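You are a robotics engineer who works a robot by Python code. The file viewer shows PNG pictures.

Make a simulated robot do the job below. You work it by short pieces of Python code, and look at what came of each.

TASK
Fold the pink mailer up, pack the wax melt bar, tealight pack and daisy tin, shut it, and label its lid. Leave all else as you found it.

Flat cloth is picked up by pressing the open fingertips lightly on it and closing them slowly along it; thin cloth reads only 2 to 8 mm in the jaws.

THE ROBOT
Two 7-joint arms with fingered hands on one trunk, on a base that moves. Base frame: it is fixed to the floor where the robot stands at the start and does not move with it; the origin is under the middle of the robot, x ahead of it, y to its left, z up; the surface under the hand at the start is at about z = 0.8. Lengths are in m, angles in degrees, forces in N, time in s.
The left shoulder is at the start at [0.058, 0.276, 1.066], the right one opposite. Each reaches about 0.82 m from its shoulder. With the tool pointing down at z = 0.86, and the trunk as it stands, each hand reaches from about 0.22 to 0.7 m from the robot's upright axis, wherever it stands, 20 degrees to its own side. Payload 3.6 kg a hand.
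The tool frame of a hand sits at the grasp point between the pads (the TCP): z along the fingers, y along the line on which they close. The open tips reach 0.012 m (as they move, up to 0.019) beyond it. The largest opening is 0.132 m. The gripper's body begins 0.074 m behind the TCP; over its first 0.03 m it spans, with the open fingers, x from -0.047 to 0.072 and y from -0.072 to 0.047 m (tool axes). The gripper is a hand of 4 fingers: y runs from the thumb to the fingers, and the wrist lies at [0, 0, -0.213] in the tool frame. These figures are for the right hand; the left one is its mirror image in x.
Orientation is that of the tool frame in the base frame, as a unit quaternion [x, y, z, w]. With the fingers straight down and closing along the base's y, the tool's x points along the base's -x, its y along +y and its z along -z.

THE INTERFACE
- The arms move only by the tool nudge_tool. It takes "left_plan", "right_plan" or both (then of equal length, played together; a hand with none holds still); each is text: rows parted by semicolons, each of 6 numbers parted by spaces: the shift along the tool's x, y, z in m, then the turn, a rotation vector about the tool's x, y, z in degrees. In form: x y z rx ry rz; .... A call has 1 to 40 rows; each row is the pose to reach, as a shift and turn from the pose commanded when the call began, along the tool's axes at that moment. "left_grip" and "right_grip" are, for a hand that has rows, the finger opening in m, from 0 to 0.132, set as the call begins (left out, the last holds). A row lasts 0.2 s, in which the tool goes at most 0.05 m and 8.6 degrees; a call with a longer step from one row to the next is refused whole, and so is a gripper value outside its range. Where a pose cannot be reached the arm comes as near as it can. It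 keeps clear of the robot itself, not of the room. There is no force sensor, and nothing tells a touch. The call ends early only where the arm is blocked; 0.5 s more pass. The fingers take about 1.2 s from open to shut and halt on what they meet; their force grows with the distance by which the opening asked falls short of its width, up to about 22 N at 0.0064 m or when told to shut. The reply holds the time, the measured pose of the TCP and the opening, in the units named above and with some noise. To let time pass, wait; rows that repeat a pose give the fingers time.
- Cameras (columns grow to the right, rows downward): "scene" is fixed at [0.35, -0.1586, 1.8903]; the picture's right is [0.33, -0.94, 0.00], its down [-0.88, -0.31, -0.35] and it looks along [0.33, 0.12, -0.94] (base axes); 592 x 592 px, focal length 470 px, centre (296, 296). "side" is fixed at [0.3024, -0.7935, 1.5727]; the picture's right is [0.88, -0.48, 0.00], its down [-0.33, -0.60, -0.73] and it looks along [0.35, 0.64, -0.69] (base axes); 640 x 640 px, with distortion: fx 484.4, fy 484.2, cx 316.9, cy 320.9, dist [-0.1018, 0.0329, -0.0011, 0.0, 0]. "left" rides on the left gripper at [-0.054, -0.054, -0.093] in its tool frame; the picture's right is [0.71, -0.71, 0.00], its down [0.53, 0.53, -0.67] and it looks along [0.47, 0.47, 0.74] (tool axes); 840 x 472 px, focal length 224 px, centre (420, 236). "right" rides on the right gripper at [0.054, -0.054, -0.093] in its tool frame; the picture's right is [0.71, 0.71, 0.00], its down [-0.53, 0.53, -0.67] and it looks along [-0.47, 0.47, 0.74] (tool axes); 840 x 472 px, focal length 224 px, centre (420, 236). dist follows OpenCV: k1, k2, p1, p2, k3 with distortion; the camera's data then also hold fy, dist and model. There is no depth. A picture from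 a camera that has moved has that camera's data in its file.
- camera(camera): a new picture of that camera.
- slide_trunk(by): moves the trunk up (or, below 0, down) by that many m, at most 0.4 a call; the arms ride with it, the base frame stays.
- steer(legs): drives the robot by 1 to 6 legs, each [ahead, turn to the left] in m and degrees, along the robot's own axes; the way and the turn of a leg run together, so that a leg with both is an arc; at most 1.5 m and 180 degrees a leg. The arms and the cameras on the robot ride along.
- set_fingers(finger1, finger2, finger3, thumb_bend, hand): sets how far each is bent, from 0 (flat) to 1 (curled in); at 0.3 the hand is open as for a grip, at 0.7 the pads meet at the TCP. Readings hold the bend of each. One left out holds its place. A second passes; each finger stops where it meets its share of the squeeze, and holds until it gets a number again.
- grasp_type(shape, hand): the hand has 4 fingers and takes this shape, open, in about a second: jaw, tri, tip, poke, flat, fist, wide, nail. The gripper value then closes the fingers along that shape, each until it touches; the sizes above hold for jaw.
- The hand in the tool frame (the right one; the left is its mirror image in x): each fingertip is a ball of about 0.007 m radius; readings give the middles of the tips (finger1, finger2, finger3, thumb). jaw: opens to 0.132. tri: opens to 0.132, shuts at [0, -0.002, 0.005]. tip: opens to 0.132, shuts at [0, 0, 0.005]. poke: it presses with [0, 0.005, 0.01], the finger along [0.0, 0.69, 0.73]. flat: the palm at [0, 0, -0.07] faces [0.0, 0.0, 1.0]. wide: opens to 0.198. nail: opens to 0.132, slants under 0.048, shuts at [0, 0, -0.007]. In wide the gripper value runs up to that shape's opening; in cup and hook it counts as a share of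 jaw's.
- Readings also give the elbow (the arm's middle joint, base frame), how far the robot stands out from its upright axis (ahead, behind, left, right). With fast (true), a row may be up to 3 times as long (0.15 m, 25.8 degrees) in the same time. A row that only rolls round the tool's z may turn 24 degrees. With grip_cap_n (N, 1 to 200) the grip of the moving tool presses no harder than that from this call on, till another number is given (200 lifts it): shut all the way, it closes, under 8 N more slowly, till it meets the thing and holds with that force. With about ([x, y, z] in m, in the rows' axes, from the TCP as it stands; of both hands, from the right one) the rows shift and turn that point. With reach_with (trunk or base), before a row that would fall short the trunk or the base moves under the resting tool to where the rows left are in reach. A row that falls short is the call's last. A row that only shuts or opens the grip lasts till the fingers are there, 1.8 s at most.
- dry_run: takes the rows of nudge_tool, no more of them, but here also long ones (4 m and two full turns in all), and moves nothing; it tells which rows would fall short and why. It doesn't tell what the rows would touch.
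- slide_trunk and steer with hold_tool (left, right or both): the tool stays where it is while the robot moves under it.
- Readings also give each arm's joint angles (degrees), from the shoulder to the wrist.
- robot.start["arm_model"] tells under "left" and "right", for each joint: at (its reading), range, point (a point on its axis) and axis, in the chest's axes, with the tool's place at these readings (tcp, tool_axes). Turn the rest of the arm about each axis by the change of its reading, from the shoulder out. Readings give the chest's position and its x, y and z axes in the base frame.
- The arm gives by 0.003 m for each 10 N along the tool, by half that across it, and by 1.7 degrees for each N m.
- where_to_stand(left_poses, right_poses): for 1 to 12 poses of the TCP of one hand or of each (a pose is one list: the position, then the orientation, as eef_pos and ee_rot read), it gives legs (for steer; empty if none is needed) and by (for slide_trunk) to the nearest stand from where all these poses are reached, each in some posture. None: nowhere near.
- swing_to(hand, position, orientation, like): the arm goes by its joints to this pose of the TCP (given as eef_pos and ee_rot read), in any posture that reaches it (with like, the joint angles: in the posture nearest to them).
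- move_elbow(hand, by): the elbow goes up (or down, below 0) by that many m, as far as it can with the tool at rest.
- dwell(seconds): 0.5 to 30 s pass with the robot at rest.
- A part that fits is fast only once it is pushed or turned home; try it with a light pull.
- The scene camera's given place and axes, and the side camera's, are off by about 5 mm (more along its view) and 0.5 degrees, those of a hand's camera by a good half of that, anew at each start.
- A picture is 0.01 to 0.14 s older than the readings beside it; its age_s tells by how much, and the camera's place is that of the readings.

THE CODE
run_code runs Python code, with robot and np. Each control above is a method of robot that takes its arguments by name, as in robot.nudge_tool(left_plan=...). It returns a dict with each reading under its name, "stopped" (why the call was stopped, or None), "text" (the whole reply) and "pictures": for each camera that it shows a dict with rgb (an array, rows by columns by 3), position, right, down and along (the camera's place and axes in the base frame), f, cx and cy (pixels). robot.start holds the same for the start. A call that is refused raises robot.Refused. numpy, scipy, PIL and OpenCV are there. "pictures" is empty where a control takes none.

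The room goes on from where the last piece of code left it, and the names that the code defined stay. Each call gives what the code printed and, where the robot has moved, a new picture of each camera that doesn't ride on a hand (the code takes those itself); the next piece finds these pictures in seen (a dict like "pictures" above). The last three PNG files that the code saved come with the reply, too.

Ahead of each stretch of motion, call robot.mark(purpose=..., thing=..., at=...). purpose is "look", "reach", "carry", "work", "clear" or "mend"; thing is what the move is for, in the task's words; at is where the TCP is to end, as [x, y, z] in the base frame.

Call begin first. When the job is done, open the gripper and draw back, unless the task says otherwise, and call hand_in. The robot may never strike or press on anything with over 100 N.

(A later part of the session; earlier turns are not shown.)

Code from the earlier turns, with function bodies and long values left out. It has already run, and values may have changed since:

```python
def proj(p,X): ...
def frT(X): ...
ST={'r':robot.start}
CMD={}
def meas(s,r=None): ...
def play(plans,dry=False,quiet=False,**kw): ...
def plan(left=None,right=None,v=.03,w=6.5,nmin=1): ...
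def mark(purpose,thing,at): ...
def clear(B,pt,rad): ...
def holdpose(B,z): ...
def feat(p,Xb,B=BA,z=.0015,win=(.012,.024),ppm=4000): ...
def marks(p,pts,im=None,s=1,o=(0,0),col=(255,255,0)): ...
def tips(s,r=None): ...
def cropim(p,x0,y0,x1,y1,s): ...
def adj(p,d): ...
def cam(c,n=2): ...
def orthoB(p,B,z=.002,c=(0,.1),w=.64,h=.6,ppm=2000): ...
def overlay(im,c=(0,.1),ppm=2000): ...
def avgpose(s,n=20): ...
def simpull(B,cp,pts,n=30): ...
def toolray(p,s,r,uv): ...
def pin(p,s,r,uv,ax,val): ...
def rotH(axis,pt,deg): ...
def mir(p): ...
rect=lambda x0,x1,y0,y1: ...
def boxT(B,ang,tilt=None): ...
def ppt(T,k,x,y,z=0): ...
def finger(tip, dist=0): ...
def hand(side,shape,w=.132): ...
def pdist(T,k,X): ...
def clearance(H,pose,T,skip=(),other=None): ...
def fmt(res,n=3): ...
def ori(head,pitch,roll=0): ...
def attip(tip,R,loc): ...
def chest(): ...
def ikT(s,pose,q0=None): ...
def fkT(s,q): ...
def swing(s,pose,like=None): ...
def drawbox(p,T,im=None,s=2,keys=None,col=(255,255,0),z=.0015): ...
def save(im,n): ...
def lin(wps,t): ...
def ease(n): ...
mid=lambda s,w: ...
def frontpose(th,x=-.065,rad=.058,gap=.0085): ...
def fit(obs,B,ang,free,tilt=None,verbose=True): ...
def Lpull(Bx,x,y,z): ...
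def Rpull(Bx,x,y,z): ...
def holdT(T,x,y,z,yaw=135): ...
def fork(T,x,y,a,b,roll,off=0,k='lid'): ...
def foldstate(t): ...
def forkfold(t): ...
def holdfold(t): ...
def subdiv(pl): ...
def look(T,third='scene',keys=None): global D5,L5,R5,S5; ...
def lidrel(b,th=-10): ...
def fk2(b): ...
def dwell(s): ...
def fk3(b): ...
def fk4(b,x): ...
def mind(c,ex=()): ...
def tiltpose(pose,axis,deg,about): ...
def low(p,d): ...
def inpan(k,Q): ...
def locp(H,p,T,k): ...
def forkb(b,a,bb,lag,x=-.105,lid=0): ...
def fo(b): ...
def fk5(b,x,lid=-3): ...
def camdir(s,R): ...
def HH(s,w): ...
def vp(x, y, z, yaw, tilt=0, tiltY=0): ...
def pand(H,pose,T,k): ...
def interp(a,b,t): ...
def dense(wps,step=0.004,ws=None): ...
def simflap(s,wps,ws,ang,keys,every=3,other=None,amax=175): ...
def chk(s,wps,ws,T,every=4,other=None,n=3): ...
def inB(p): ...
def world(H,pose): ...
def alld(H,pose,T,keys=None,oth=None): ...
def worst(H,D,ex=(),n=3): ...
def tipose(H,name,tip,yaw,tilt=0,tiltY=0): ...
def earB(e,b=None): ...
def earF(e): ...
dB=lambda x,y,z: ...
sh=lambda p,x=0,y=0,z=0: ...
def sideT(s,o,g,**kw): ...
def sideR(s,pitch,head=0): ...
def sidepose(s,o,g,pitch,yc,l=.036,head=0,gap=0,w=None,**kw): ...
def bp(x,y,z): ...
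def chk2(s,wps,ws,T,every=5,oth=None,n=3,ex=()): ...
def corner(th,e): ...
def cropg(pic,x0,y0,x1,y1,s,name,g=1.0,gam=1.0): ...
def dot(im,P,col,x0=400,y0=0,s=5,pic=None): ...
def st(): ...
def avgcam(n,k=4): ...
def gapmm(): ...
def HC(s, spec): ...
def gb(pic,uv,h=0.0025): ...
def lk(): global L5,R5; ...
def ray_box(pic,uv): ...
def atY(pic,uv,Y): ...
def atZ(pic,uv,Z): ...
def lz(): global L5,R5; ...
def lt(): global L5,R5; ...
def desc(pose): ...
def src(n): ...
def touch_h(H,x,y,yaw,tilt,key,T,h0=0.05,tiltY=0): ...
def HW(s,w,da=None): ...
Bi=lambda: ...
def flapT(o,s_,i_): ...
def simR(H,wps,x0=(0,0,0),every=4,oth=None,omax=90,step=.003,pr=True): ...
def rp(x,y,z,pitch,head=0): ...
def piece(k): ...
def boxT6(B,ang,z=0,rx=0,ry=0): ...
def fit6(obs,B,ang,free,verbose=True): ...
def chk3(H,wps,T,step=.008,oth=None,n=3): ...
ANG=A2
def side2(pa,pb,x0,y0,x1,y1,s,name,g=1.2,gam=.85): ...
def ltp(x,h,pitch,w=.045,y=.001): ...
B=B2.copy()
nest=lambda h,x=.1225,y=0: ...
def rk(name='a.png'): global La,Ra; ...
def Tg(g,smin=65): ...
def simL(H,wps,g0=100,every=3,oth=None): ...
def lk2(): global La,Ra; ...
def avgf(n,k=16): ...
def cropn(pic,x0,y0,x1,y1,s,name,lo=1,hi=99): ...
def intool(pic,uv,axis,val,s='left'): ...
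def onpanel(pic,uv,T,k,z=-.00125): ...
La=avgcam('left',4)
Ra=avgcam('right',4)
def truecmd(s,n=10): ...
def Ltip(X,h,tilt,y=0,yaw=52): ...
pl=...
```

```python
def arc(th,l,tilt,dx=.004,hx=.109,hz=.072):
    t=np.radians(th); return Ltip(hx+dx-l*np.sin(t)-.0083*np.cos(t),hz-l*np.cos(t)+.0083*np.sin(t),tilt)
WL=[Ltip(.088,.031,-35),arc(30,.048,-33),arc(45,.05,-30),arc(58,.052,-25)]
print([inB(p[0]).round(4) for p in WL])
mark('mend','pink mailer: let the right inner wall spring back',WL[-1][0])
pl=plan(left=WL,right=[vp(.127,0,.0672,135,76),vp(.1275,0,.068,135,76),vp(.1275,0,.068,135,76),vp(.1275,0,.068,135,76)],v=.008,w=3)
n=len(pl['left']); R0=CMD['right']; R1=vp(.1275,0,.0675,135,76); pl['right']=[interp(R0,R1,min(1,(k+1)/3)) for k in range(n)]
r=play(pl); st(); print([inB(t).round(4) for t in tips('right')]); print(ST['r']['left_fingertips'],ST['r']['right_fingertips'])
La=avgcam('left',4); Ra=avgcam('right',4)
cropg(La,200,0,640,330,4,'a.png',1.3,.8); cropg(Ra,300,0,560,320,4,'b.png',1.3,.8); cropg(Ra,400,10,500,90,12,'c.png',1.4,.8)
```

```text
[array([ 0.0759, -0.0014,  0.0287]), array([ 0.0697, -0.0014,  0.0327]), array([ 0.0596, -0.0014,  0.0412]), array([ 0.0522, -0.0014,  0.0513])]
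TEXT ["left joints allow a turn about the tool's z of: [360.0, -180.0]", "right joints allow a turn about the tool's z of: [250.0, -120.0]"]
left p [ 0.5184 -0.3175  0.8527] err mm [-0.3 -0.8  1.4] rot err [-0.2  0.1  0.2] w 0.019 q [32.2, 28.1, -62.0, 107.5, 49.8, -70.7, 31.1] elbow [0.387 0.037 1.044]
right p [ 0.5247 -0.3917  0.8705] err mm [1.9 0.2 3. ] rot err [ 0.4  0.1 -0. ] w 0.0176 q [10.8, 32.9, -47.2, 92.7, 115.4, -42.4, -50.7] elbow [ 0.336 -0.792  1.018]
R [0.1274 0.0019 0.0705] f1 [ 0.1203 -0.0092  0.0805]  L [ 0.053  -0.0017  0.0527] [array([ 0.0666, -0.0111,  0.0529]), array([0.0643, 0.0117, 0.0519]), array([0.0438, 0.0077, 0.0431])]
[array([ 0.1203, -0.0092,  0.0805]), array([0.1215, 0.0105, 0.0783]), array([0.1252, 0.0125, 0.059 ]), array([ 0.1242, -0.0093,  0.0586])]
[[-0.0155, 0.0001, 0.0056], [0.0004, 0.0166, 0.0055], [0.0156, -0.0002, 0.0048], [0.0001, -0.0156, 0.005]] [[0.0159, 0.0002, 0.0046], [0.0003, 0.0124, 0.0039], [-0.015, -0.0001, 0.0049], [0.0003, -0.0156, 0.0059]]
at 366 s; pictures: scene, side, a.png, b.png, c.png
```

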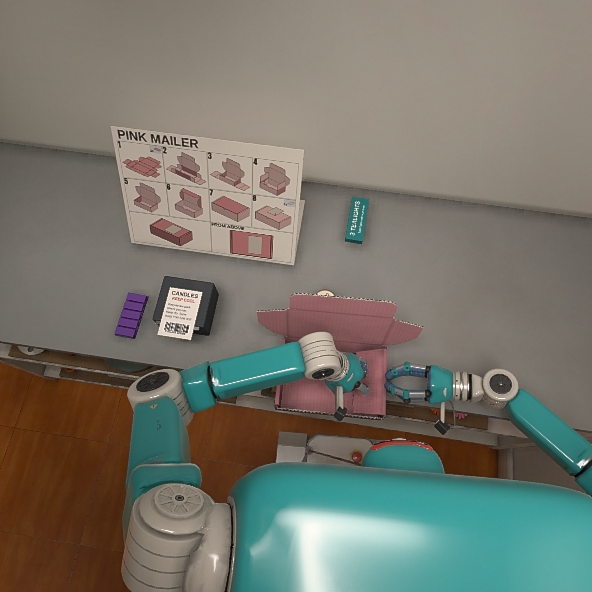

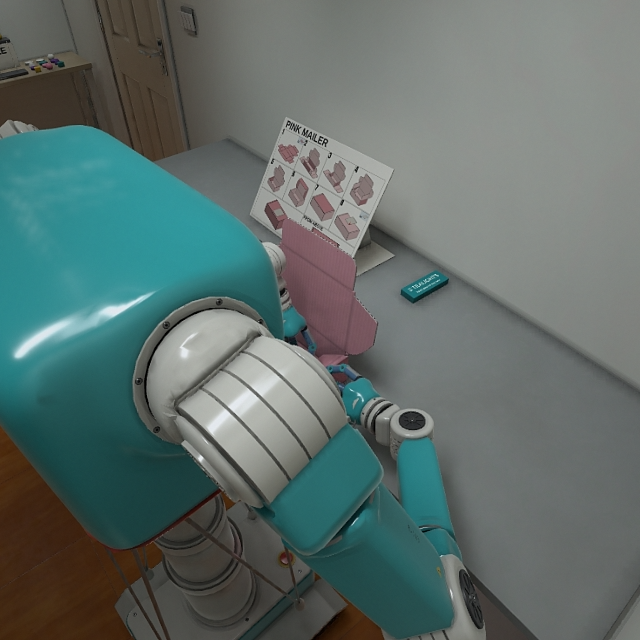

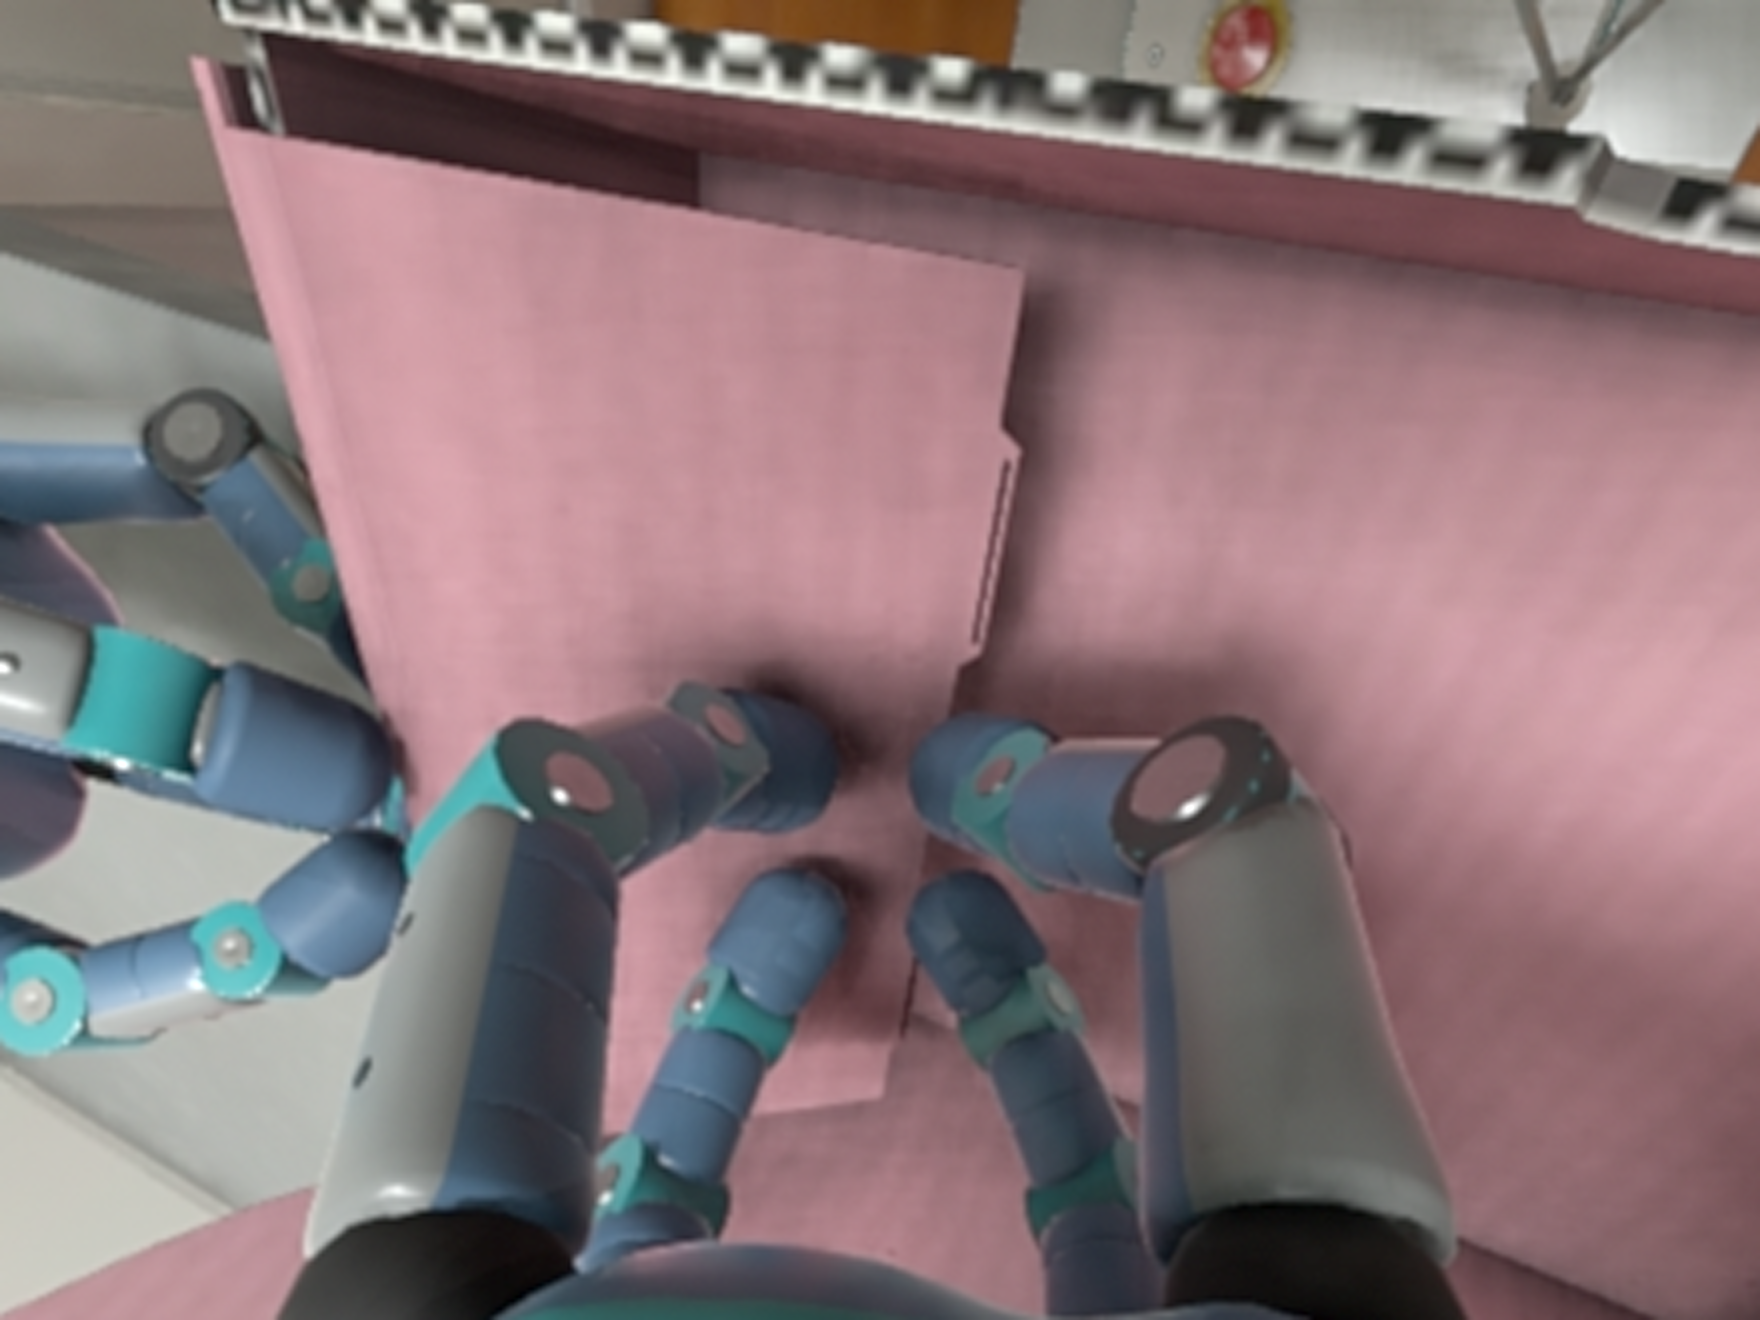

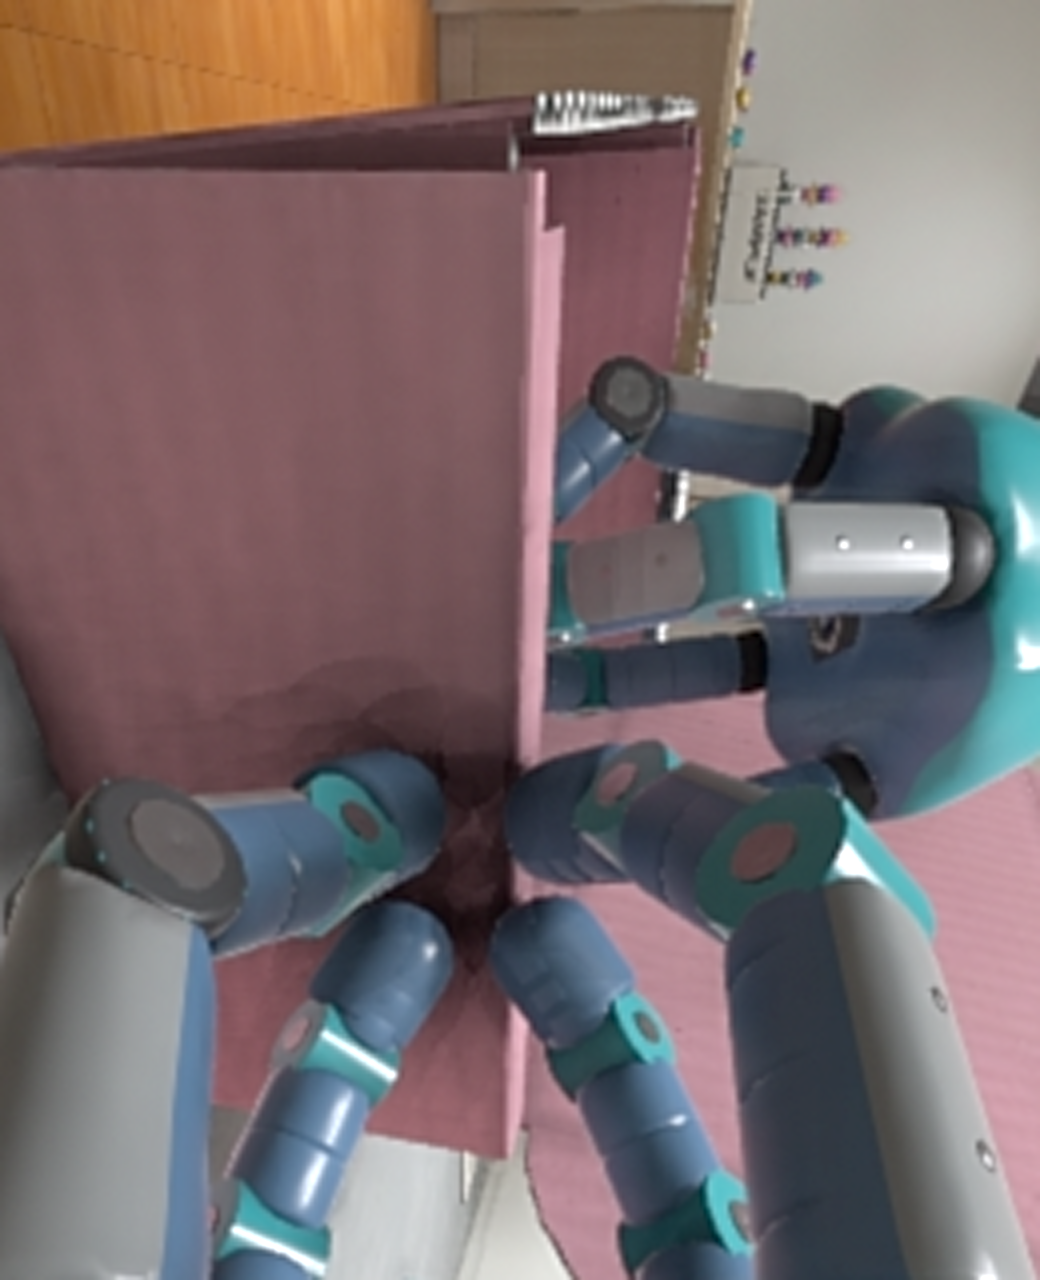

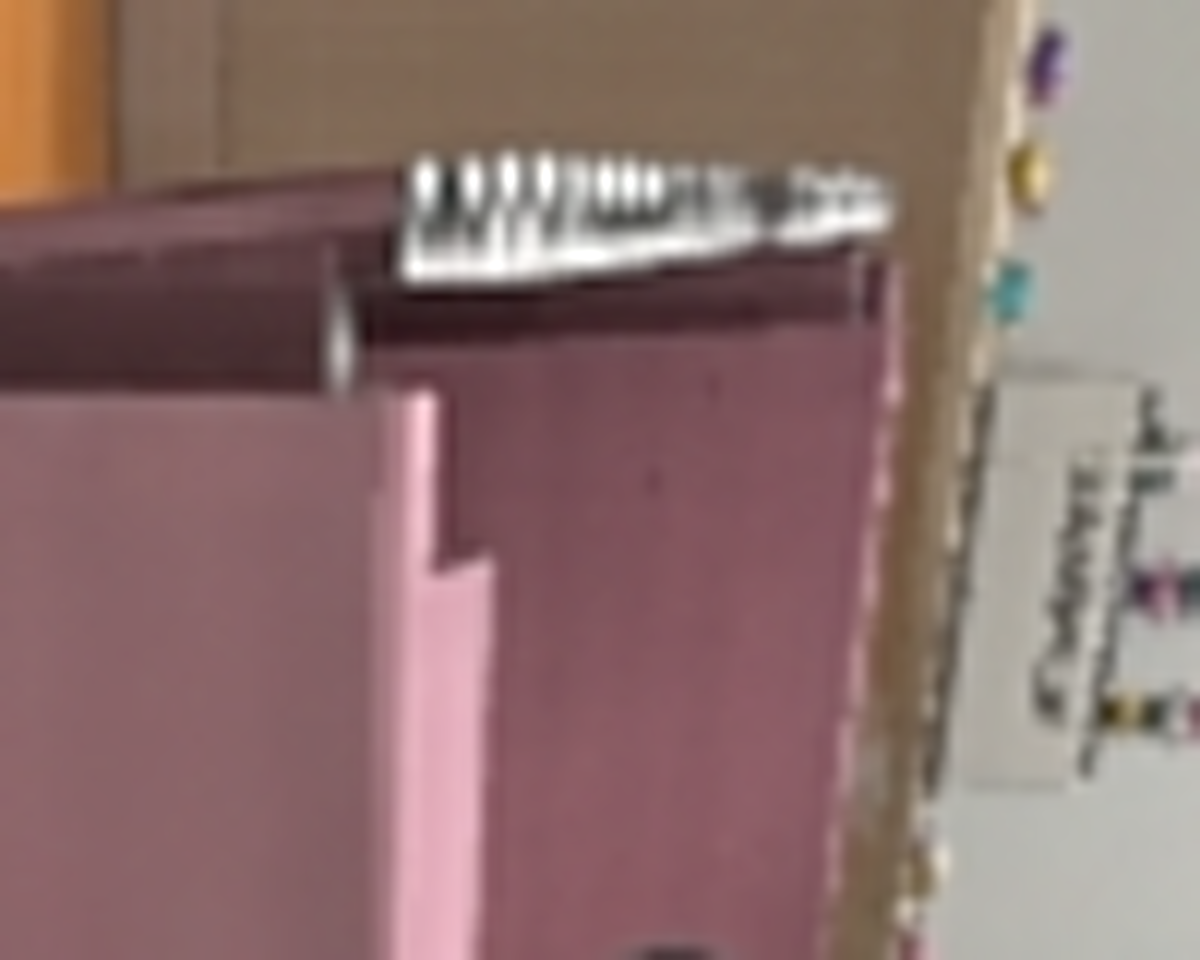

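```python
cropg(La,235,0,315,60,16,'a.png',1.2,.9); cropg(Ra,260,10,480,70,7,'b.png',1.3,.8)
h=.00125
oL_=[(La,'oR',(.186308,-.0739286,0),(200+212/4,62/4)),(La,'iR',(.262615,-.067388,-h),(200+1023/4,269/4)),
     (La,'eFR',(.1124785,-.077298,h),(200+700/4,152/4)),(La,'f',(.1124785,-.144686,h),(200+225/4,25/4)),(La,'iR',(.262615,.067388,-h),(200+885/4,1097/4),.5)]
A0=dict(ANG,sR=90,iR=33)
BL,AL,eL=fit6(oL_,B,A0,['u','v','h','z','sR','iR','oR'])
# strip tilt from the right camera: silhouette offset of the i hinge against the s hinge
for al in(-10,0,5,10,15,20):
    T=boxT6(B+np.array([0,-.002,1]),dict(ANG,sR=90-al,iR=30))
    a=proj(Ra,frT(ppt(T,'sR',.186308,-.0698,0))); b=proj(Ra,frT(ppt(T,'sR',.193245,-.0698,0))); print(al,np.round(a,1),np.round(np.array(b)-a,1))
```

```text
{'u': 515.5, 'v': -264.6, 'h': 3.6, 'z': -1.6, 'sR': 61.0, 'iR': 67.0, 'oR': 90.8} res [ 0.2  0.8 -0.   0.1  0.  -1.1  0.   0.2  0.  -0. ]
-10 [[432.3  69.2]] [[ 0.4 -2.5]]
0 [[432.3  69.2]] [[ 3.5 -2.4]]
5 [[432.3  69.2]] [[ 5.  -2.4]]
10 [[432.3  69.2]] [[ 6.5 -2.3]]
15 [[432.3  69.2]] [[ 7.9 -2.2]]
20 [[432.3  69.2]] [[ 9.4 -2.1]]
at 366 s; pictures: a.png, b.png
```

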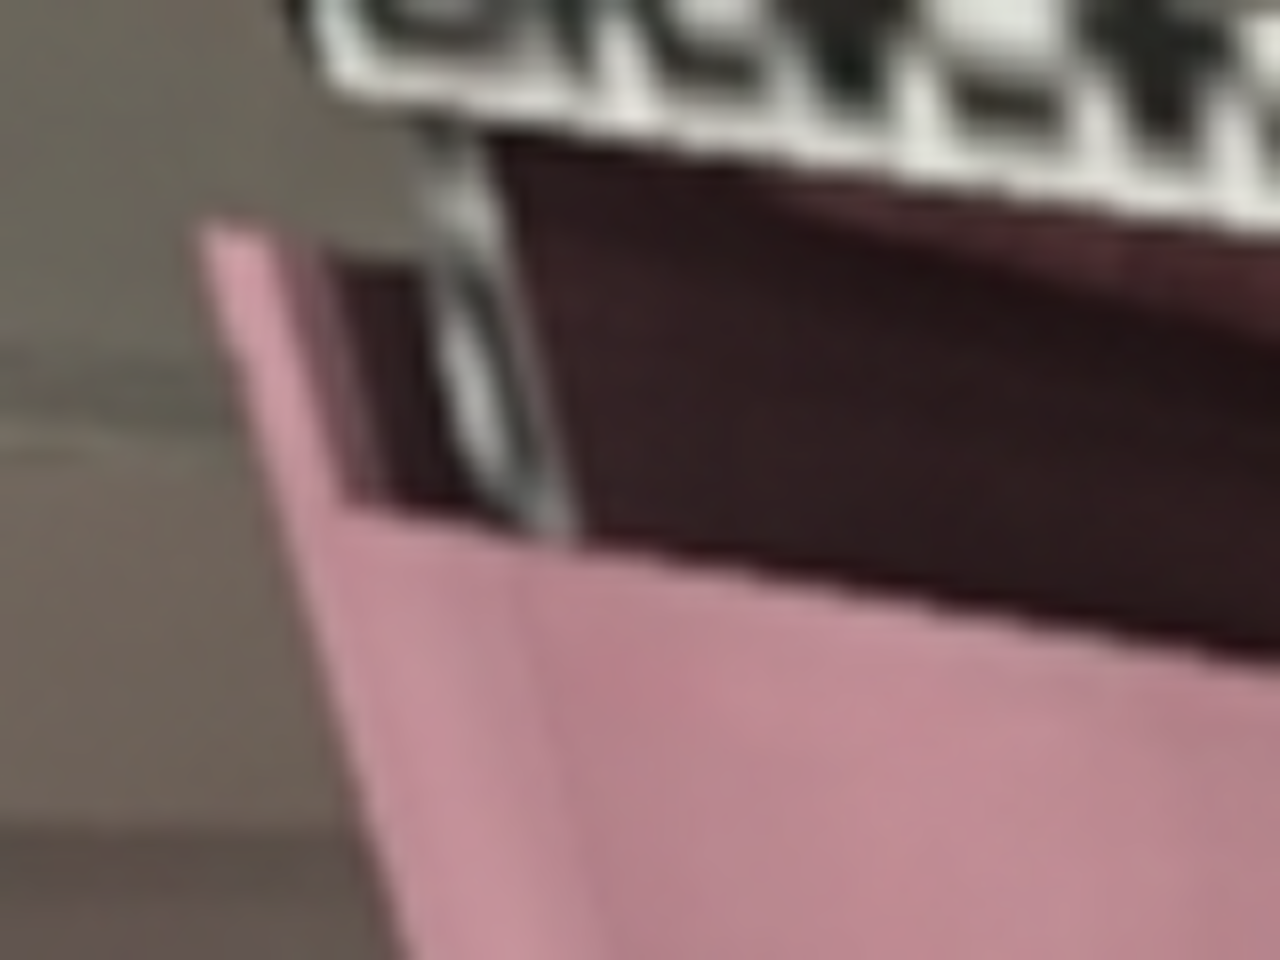

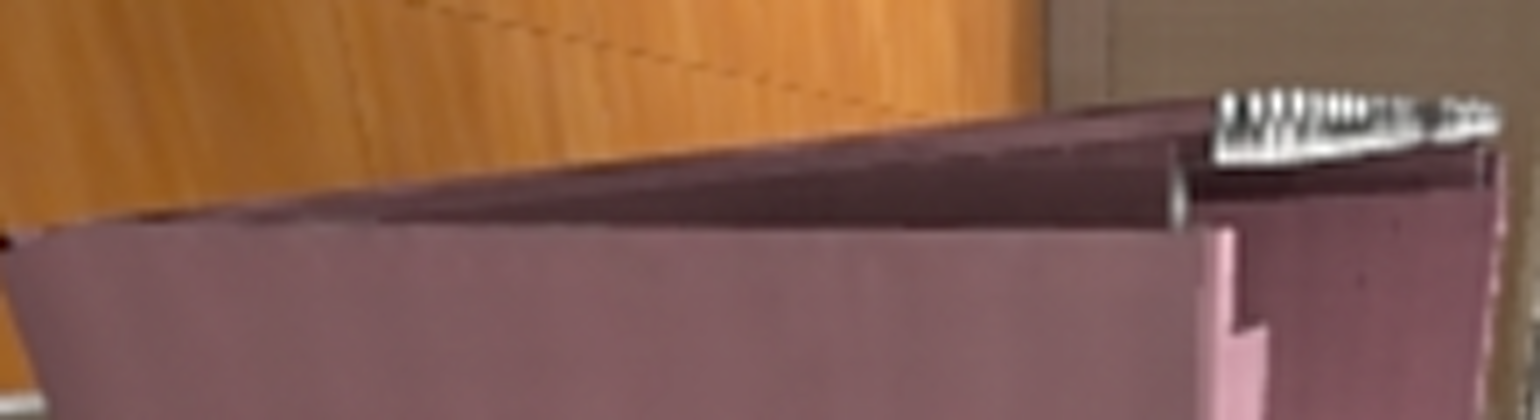

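```python
def arc2(th,l,tilt,dx=0,dz=0): return arc(th,l,tilt,dx=dx,hx=.1088,hz=.0733+dz)
WL=[arc2(60,.035,-24),arc2(62,.014,-23),arc2(45,.0125,-33,.0015,.0005),arc2(28,.0115,-45,.004,.002)]
for p in WL: print(inB(p[0]).round(4),inB(p[0]+p[1]@np.array([-.008,.008,.005])).round(4), worst(HW('left',.018),alld(HW('left',.018),p,boxT(B,dict(ANG,sR=86,iR=40)),keys=['f','b','lid','oL','wL','wR'],oth=(HW('right',.018),meas('right')))))
mark('work','pink mailer: right inner wall, bend it down near its top',WL[-1][0])
a=plan(left=WL[:2],v=.012,w=4); CM=dict(CMD); CMD['left']=WL[1]; b=plan(left=WL[2:],v=.004,w=3.5); CMD.update(CM)
R0=CMD['right']; R1=vp(.1268,0,.066,135,76); na,nb=len(a['left']),len(b['left'])
pl={'left':a['left']+b['left'],'right':[R0]*na+[interp(R0,R1,(k+1)/nb) for k in range(nb)]}
r=play(pl); st(); print([inB(t).round(4) for t in tips('right')]); print(ST['r']['left_fingertips'],ST['r']['right_fingertips'])
def lk3():
    global La,Ra
    La=avgcam('left',4); Ra=avgcam('right',4)
    cropg(La,200,0,640,330,4,'a.png',1.3,.8); cropg(Ra,300,0,560,320,4,'b.png',1.3,.8); cropg(Ra,400,10,500,90,12,'c.png',1.4,.8)
lk3()
```

```text
[ 0.062  -0.0014  0.063 ] [ 0.0743 -0.      0.063 ] [(27, 'f1m', 'other'), (35, 'thp', 'f'), (40, 'palm', 'lid')]
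[ 0.0803 -0.0014  0.0743] [0.0925 0.     0.0741] [(11, 'f1m', 'other'), (39, 'thp', 'f'), (42, 'palm', 'lid')]
[ 0.0835 -0.0014  0.0689] [ 0.0956 -0.      0.0708] [(9, 'f1d', 'other'), (35, 'thp', 'f'), (40, 'palm', 'lid')]
[ 0.0886 -0.0014  0.0646] [ 0.1001 -0.      0.069 ] [(7, 'f1d', 'other'), (34, 'thp', 'f'), (37, 'wrist', 'lid')]
TEXT ["left joints allow a turn about the tool's z of: [360.0, -190.0]", "right joints allow a turn about the tool's z of: [250.0, -120.0]"]
left p [ 0.5189 -0.3507  0.8641] err mm [-1.1  2.3 -0.5] rot err [ 0.4 -0.1  0.1] w 0.0189 q [25.5, 28.8, -57.8, 104.7, 60.0, -52.8, 17.1] elbow [0.355 0.041 1.033]
right p [ 0.5236 -0.3929  0.8693] err mm [ 0.8 -1.8  3.3] rot err [ 0.5  0.  -0.2] w 0.0187 q [10.6, 32.9, -46.9, 92.3, 115.7, -42.7, -51.1] elbow [ 0.335 -0.789  1.013]
R [0.1286 0.0007 0.0693] f1 [ 0.1214 -0.0103  0.0793]  L [ 0.0863 -0.0024  0.0641] [array([ 0.0965, -0.0113,  0.0698]), array([0.0956, 0.0088, 0.0662]), array([0.0808, 0.007 , 0.052 ])]
[array([ 0.1214, -0.0103,  0.0793]), array([0.1216, 0.0113, 0.0781]), array([0.1264, 0.0113, 0.0578]), array([ 0.1253, -0.0105,  0.0574])]
[[-0.0144, 0.0, 0.0031], [0.0005, 0.0138, 0.0051], [0.0156, -0.0002, 0.0048], [0.0001, -0.0156, 0.005]] [[0.0159, 0.0002, 0.0046], [-0.0002, 0.0147, 0.0048], [-0.015, -0.0001, 0.0049], [0.0003, -0.0156, 0.0059]]
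at 369 s; pictures: scene, side, a.png, b.png, c.png
```

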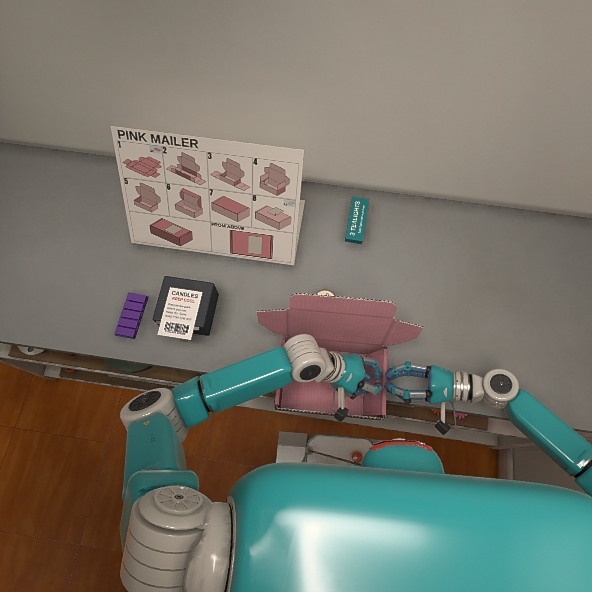

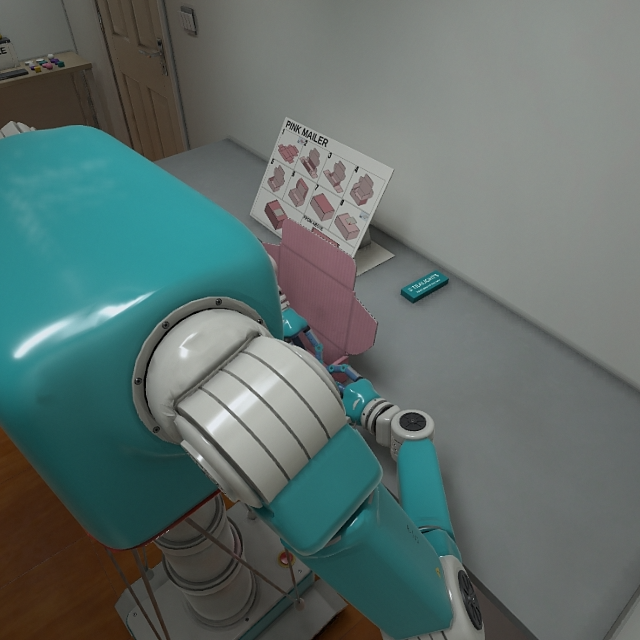

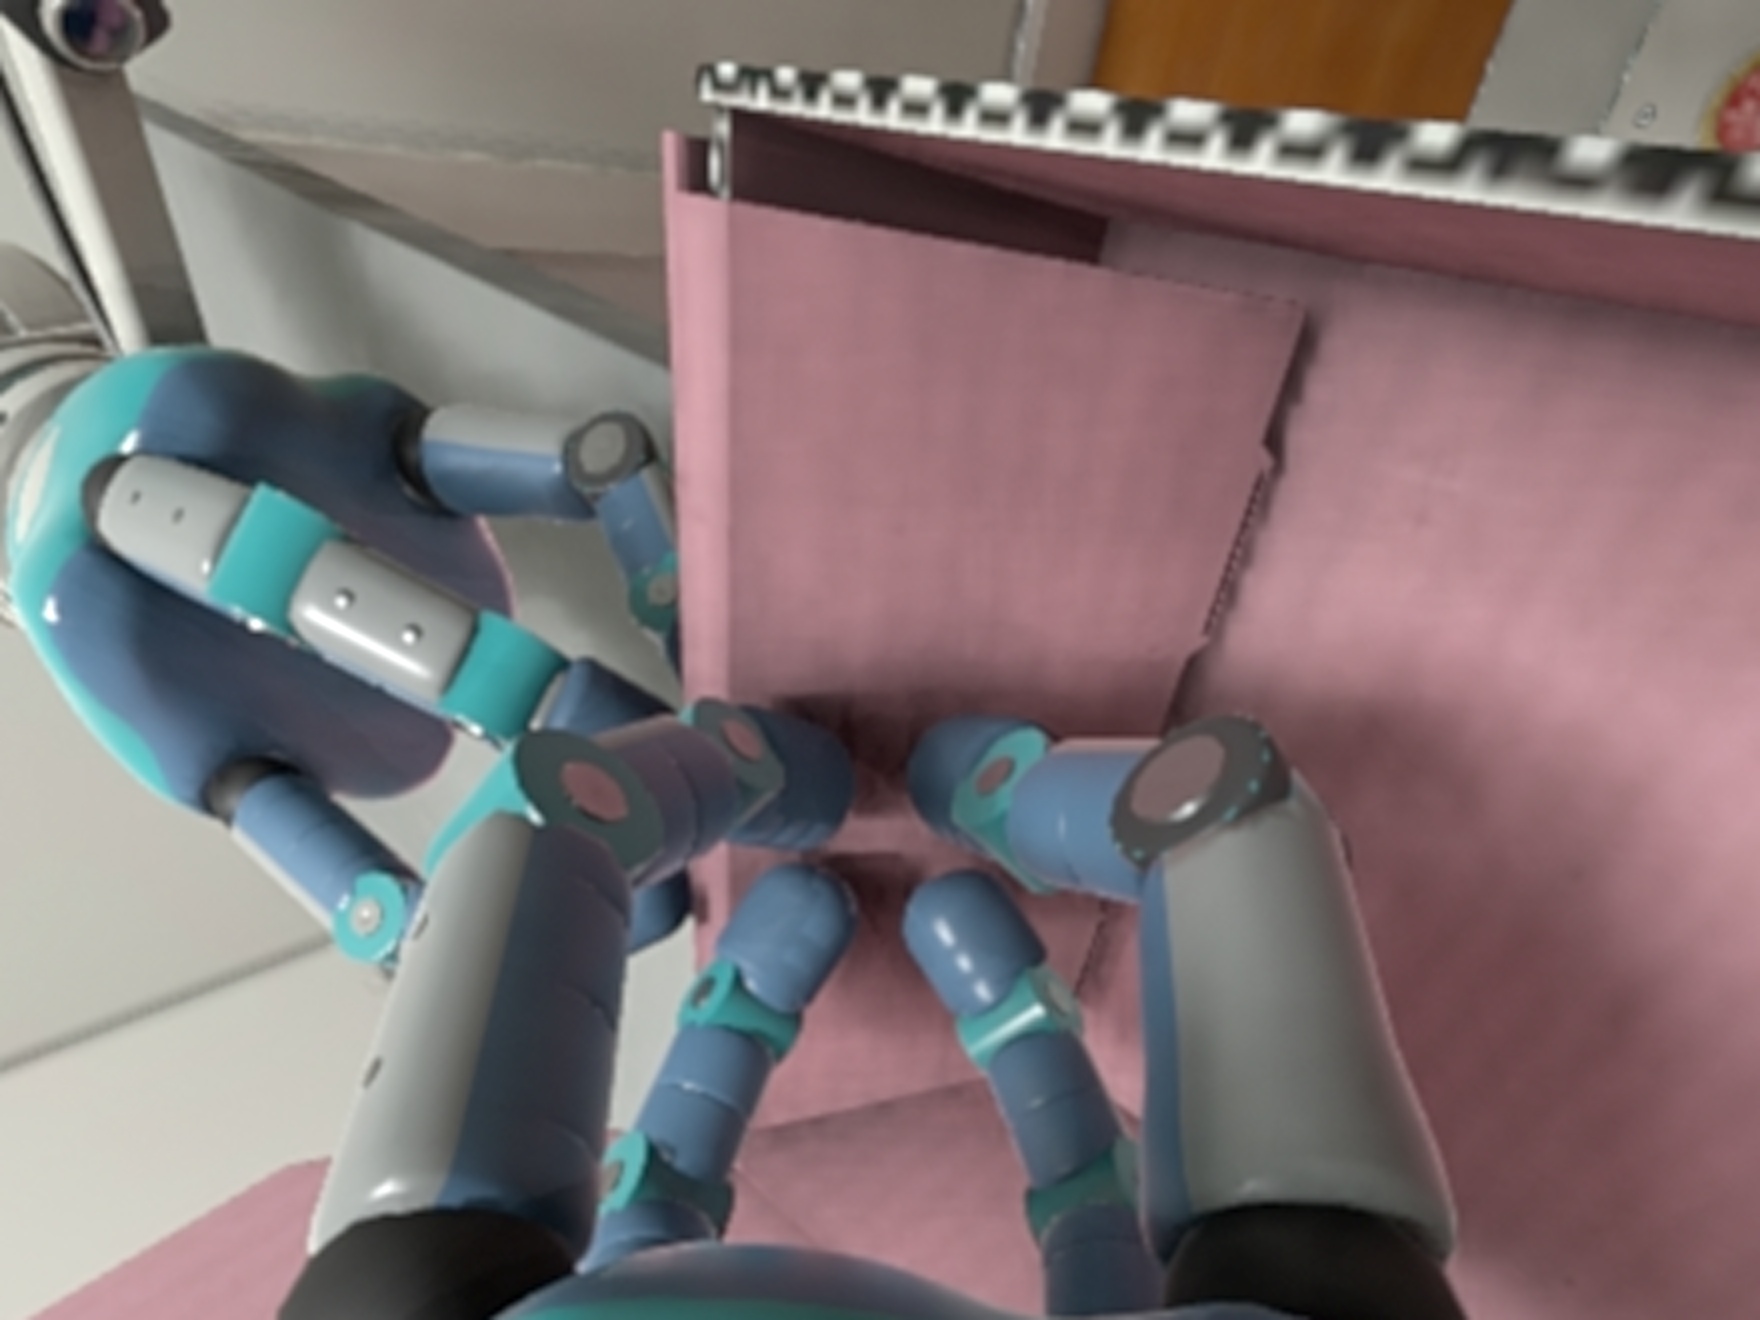

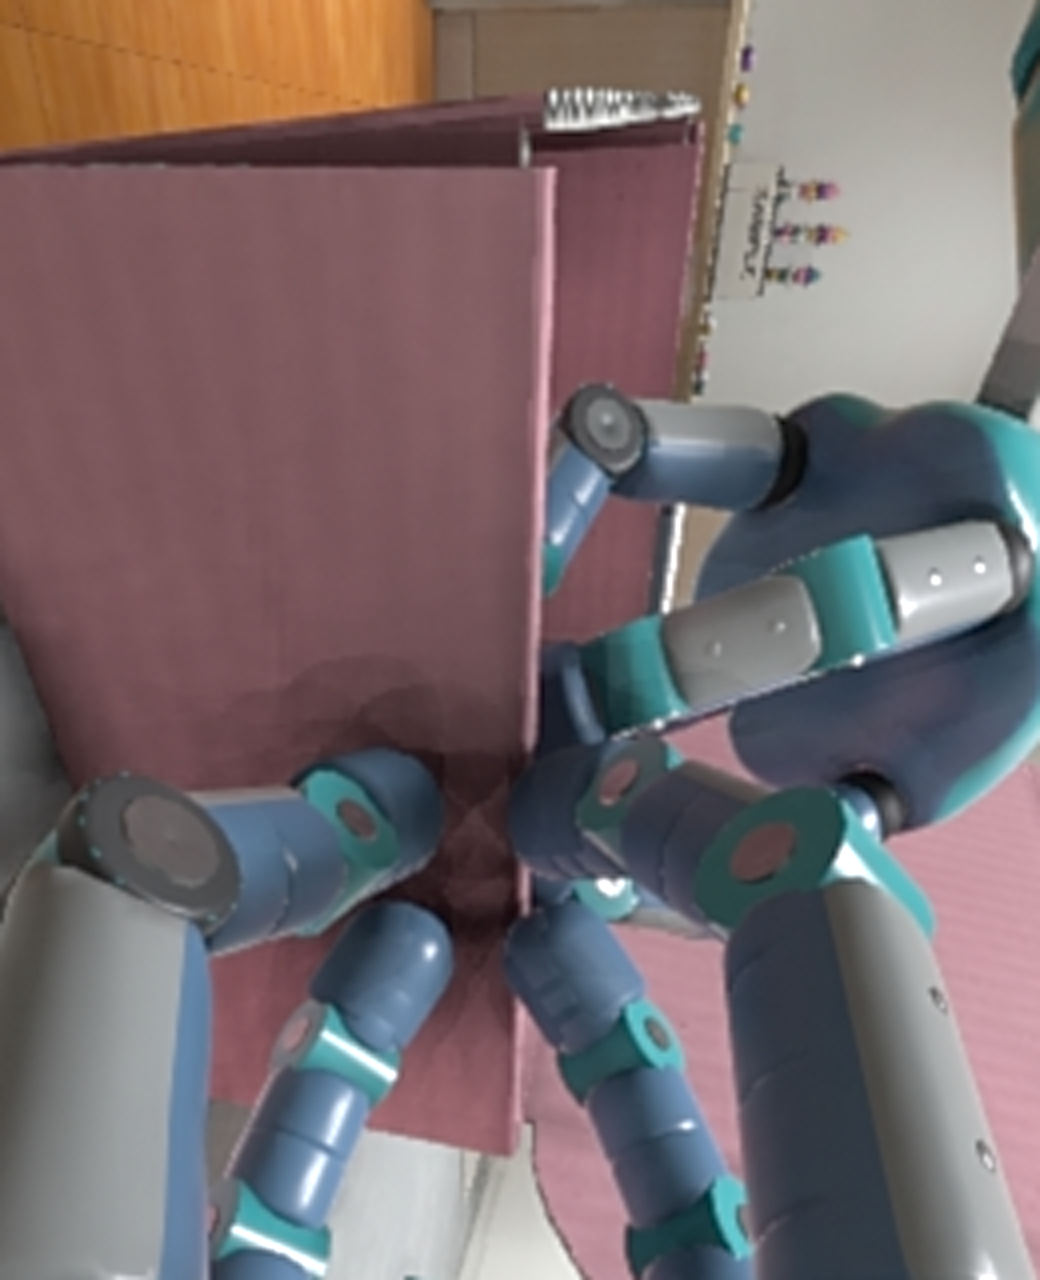

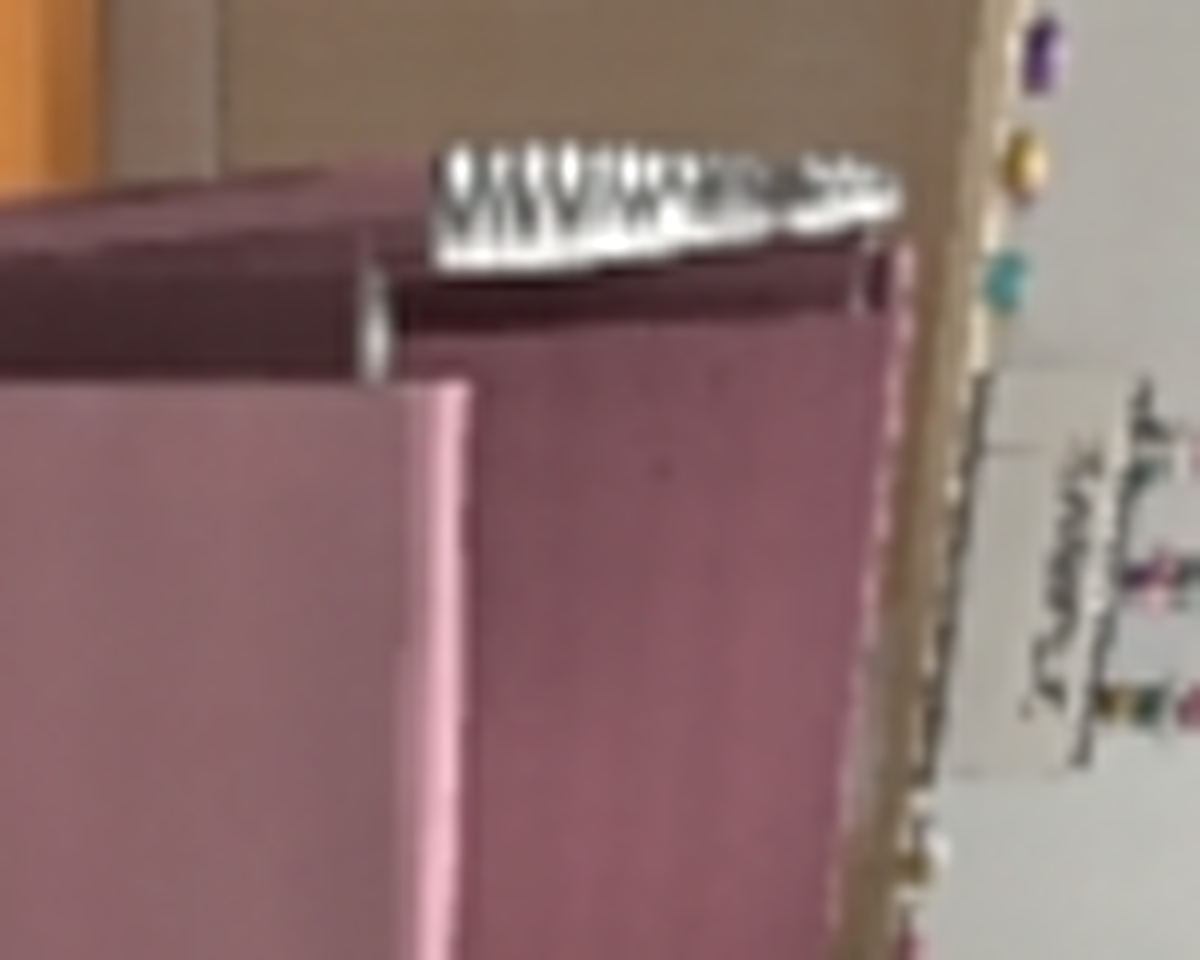

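```python
B=np.array([.5158,-.2655,3.5]); st()
def Ltip(X,h,tilt,y=0,yaw=45):
    p,R=vp(0,0,0.03,yaw,tilt); off=R@np.array([-.008,.008,.005]); return (bp(X,y,h)-off,R)
WL=[Ltip(.0945,.064,-52),Ltip(.0965,.0605,-58),Ltip(.102,.0645,-58),Ltip(.113,.0705,-58)]
mark('work','pink mailer: right inner wall, press out against the ears',WL[-1][0])
a=plan(left=WL[:2],v=.004,w=4); CM=dict(CMD); CMD['left']=WL[1]; b=plan(left=WL[2:],v=.003,w=3.5); CMD.update(CM)
R0=CMD['right']; R1=sh(R0,x=-.002,z=-.0035); na,nb=len(a['left']),len(b['left'])
pl={'left':a['left']+b['left'],'right':[R0]*na+[interp(R0,R1,(k+1)/nb) for k in range(nb)]}
r=play(pl); st(); print([inB(t).round(4) for t in tips('right')]); print(ST['r']['left_fingertips'],ST['r']['right_fingertips']); lk3()
```

```text
R [ 0.1276 -0.      0.0693] f1 [ 0.1202 -0.0109  0.0793]  L [ 0.0853 -0.0021  0.0641] [array([ 0.0953, -0.0113,  0.0698]), array([0.0949, 0.0088, 0.0662]), array([0.08  , 0.0075, 0.052 ])]
TEXT ["left joints allow a turn about the tool's z of: [360.0, -200.0]", "right joints allow a turn about the tool's z of: [250.0, -120.0]"]
left p [ 0.5209 -0.3605  0.8609] err mm [-1.1  7.6 -2.7] rot err [0.4 0.1 0.2] w 0.0188 q [21.8, 29.5, -57.5, 99.4, 75.5, -39.7, -6.9] elbow [0.334 0.046 1.023]
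right p [ 0.5264 -0.3954  0.8681] err mm [ 3.7 -6.3  5.6] rot err [0.4 0.1 0.3] w 0.0182 q [10.7, 32.9, -46.6, 91.7, 116.1, -43.6, -51.6] elbow [ 0.338 -0.794  1.015]
R [0.1303 0.0026 0.0681] f1 [ 0.1215 -0.0099  0.0783]  L [ 0.0951 -0.0007  0.0609] [array([ 0.1018, -0.0091,  0.0663]), array([0.1019, 0.0076, 0.0674]), array([0.0931, 0.0102, 0.0489])]
[array([ 0.1215, -0.0099,  0.0783]), array([0.1233, 0.0145, 0.0794]), array([0.1284, 0.0124, 0.0572]), array([ 0.1272, -0.0074,  0.0575])]
[[-0.0117, -0.0002, 0.0027], [-0.0007, 0.0123, 0.0023], [0.0156, -0.0002, 0.0048], [0.0001, -0.0156, 0.005]] [[0.0174, -0.0006, 0.006], [0.0007, 0.0173, 0.0044], [-0.014, -0.0002, 0.0046], [0.0003, -0.0139, 0.0054]]
at 372 s; pictures: scene, side, a.png, b.png, c.png
```

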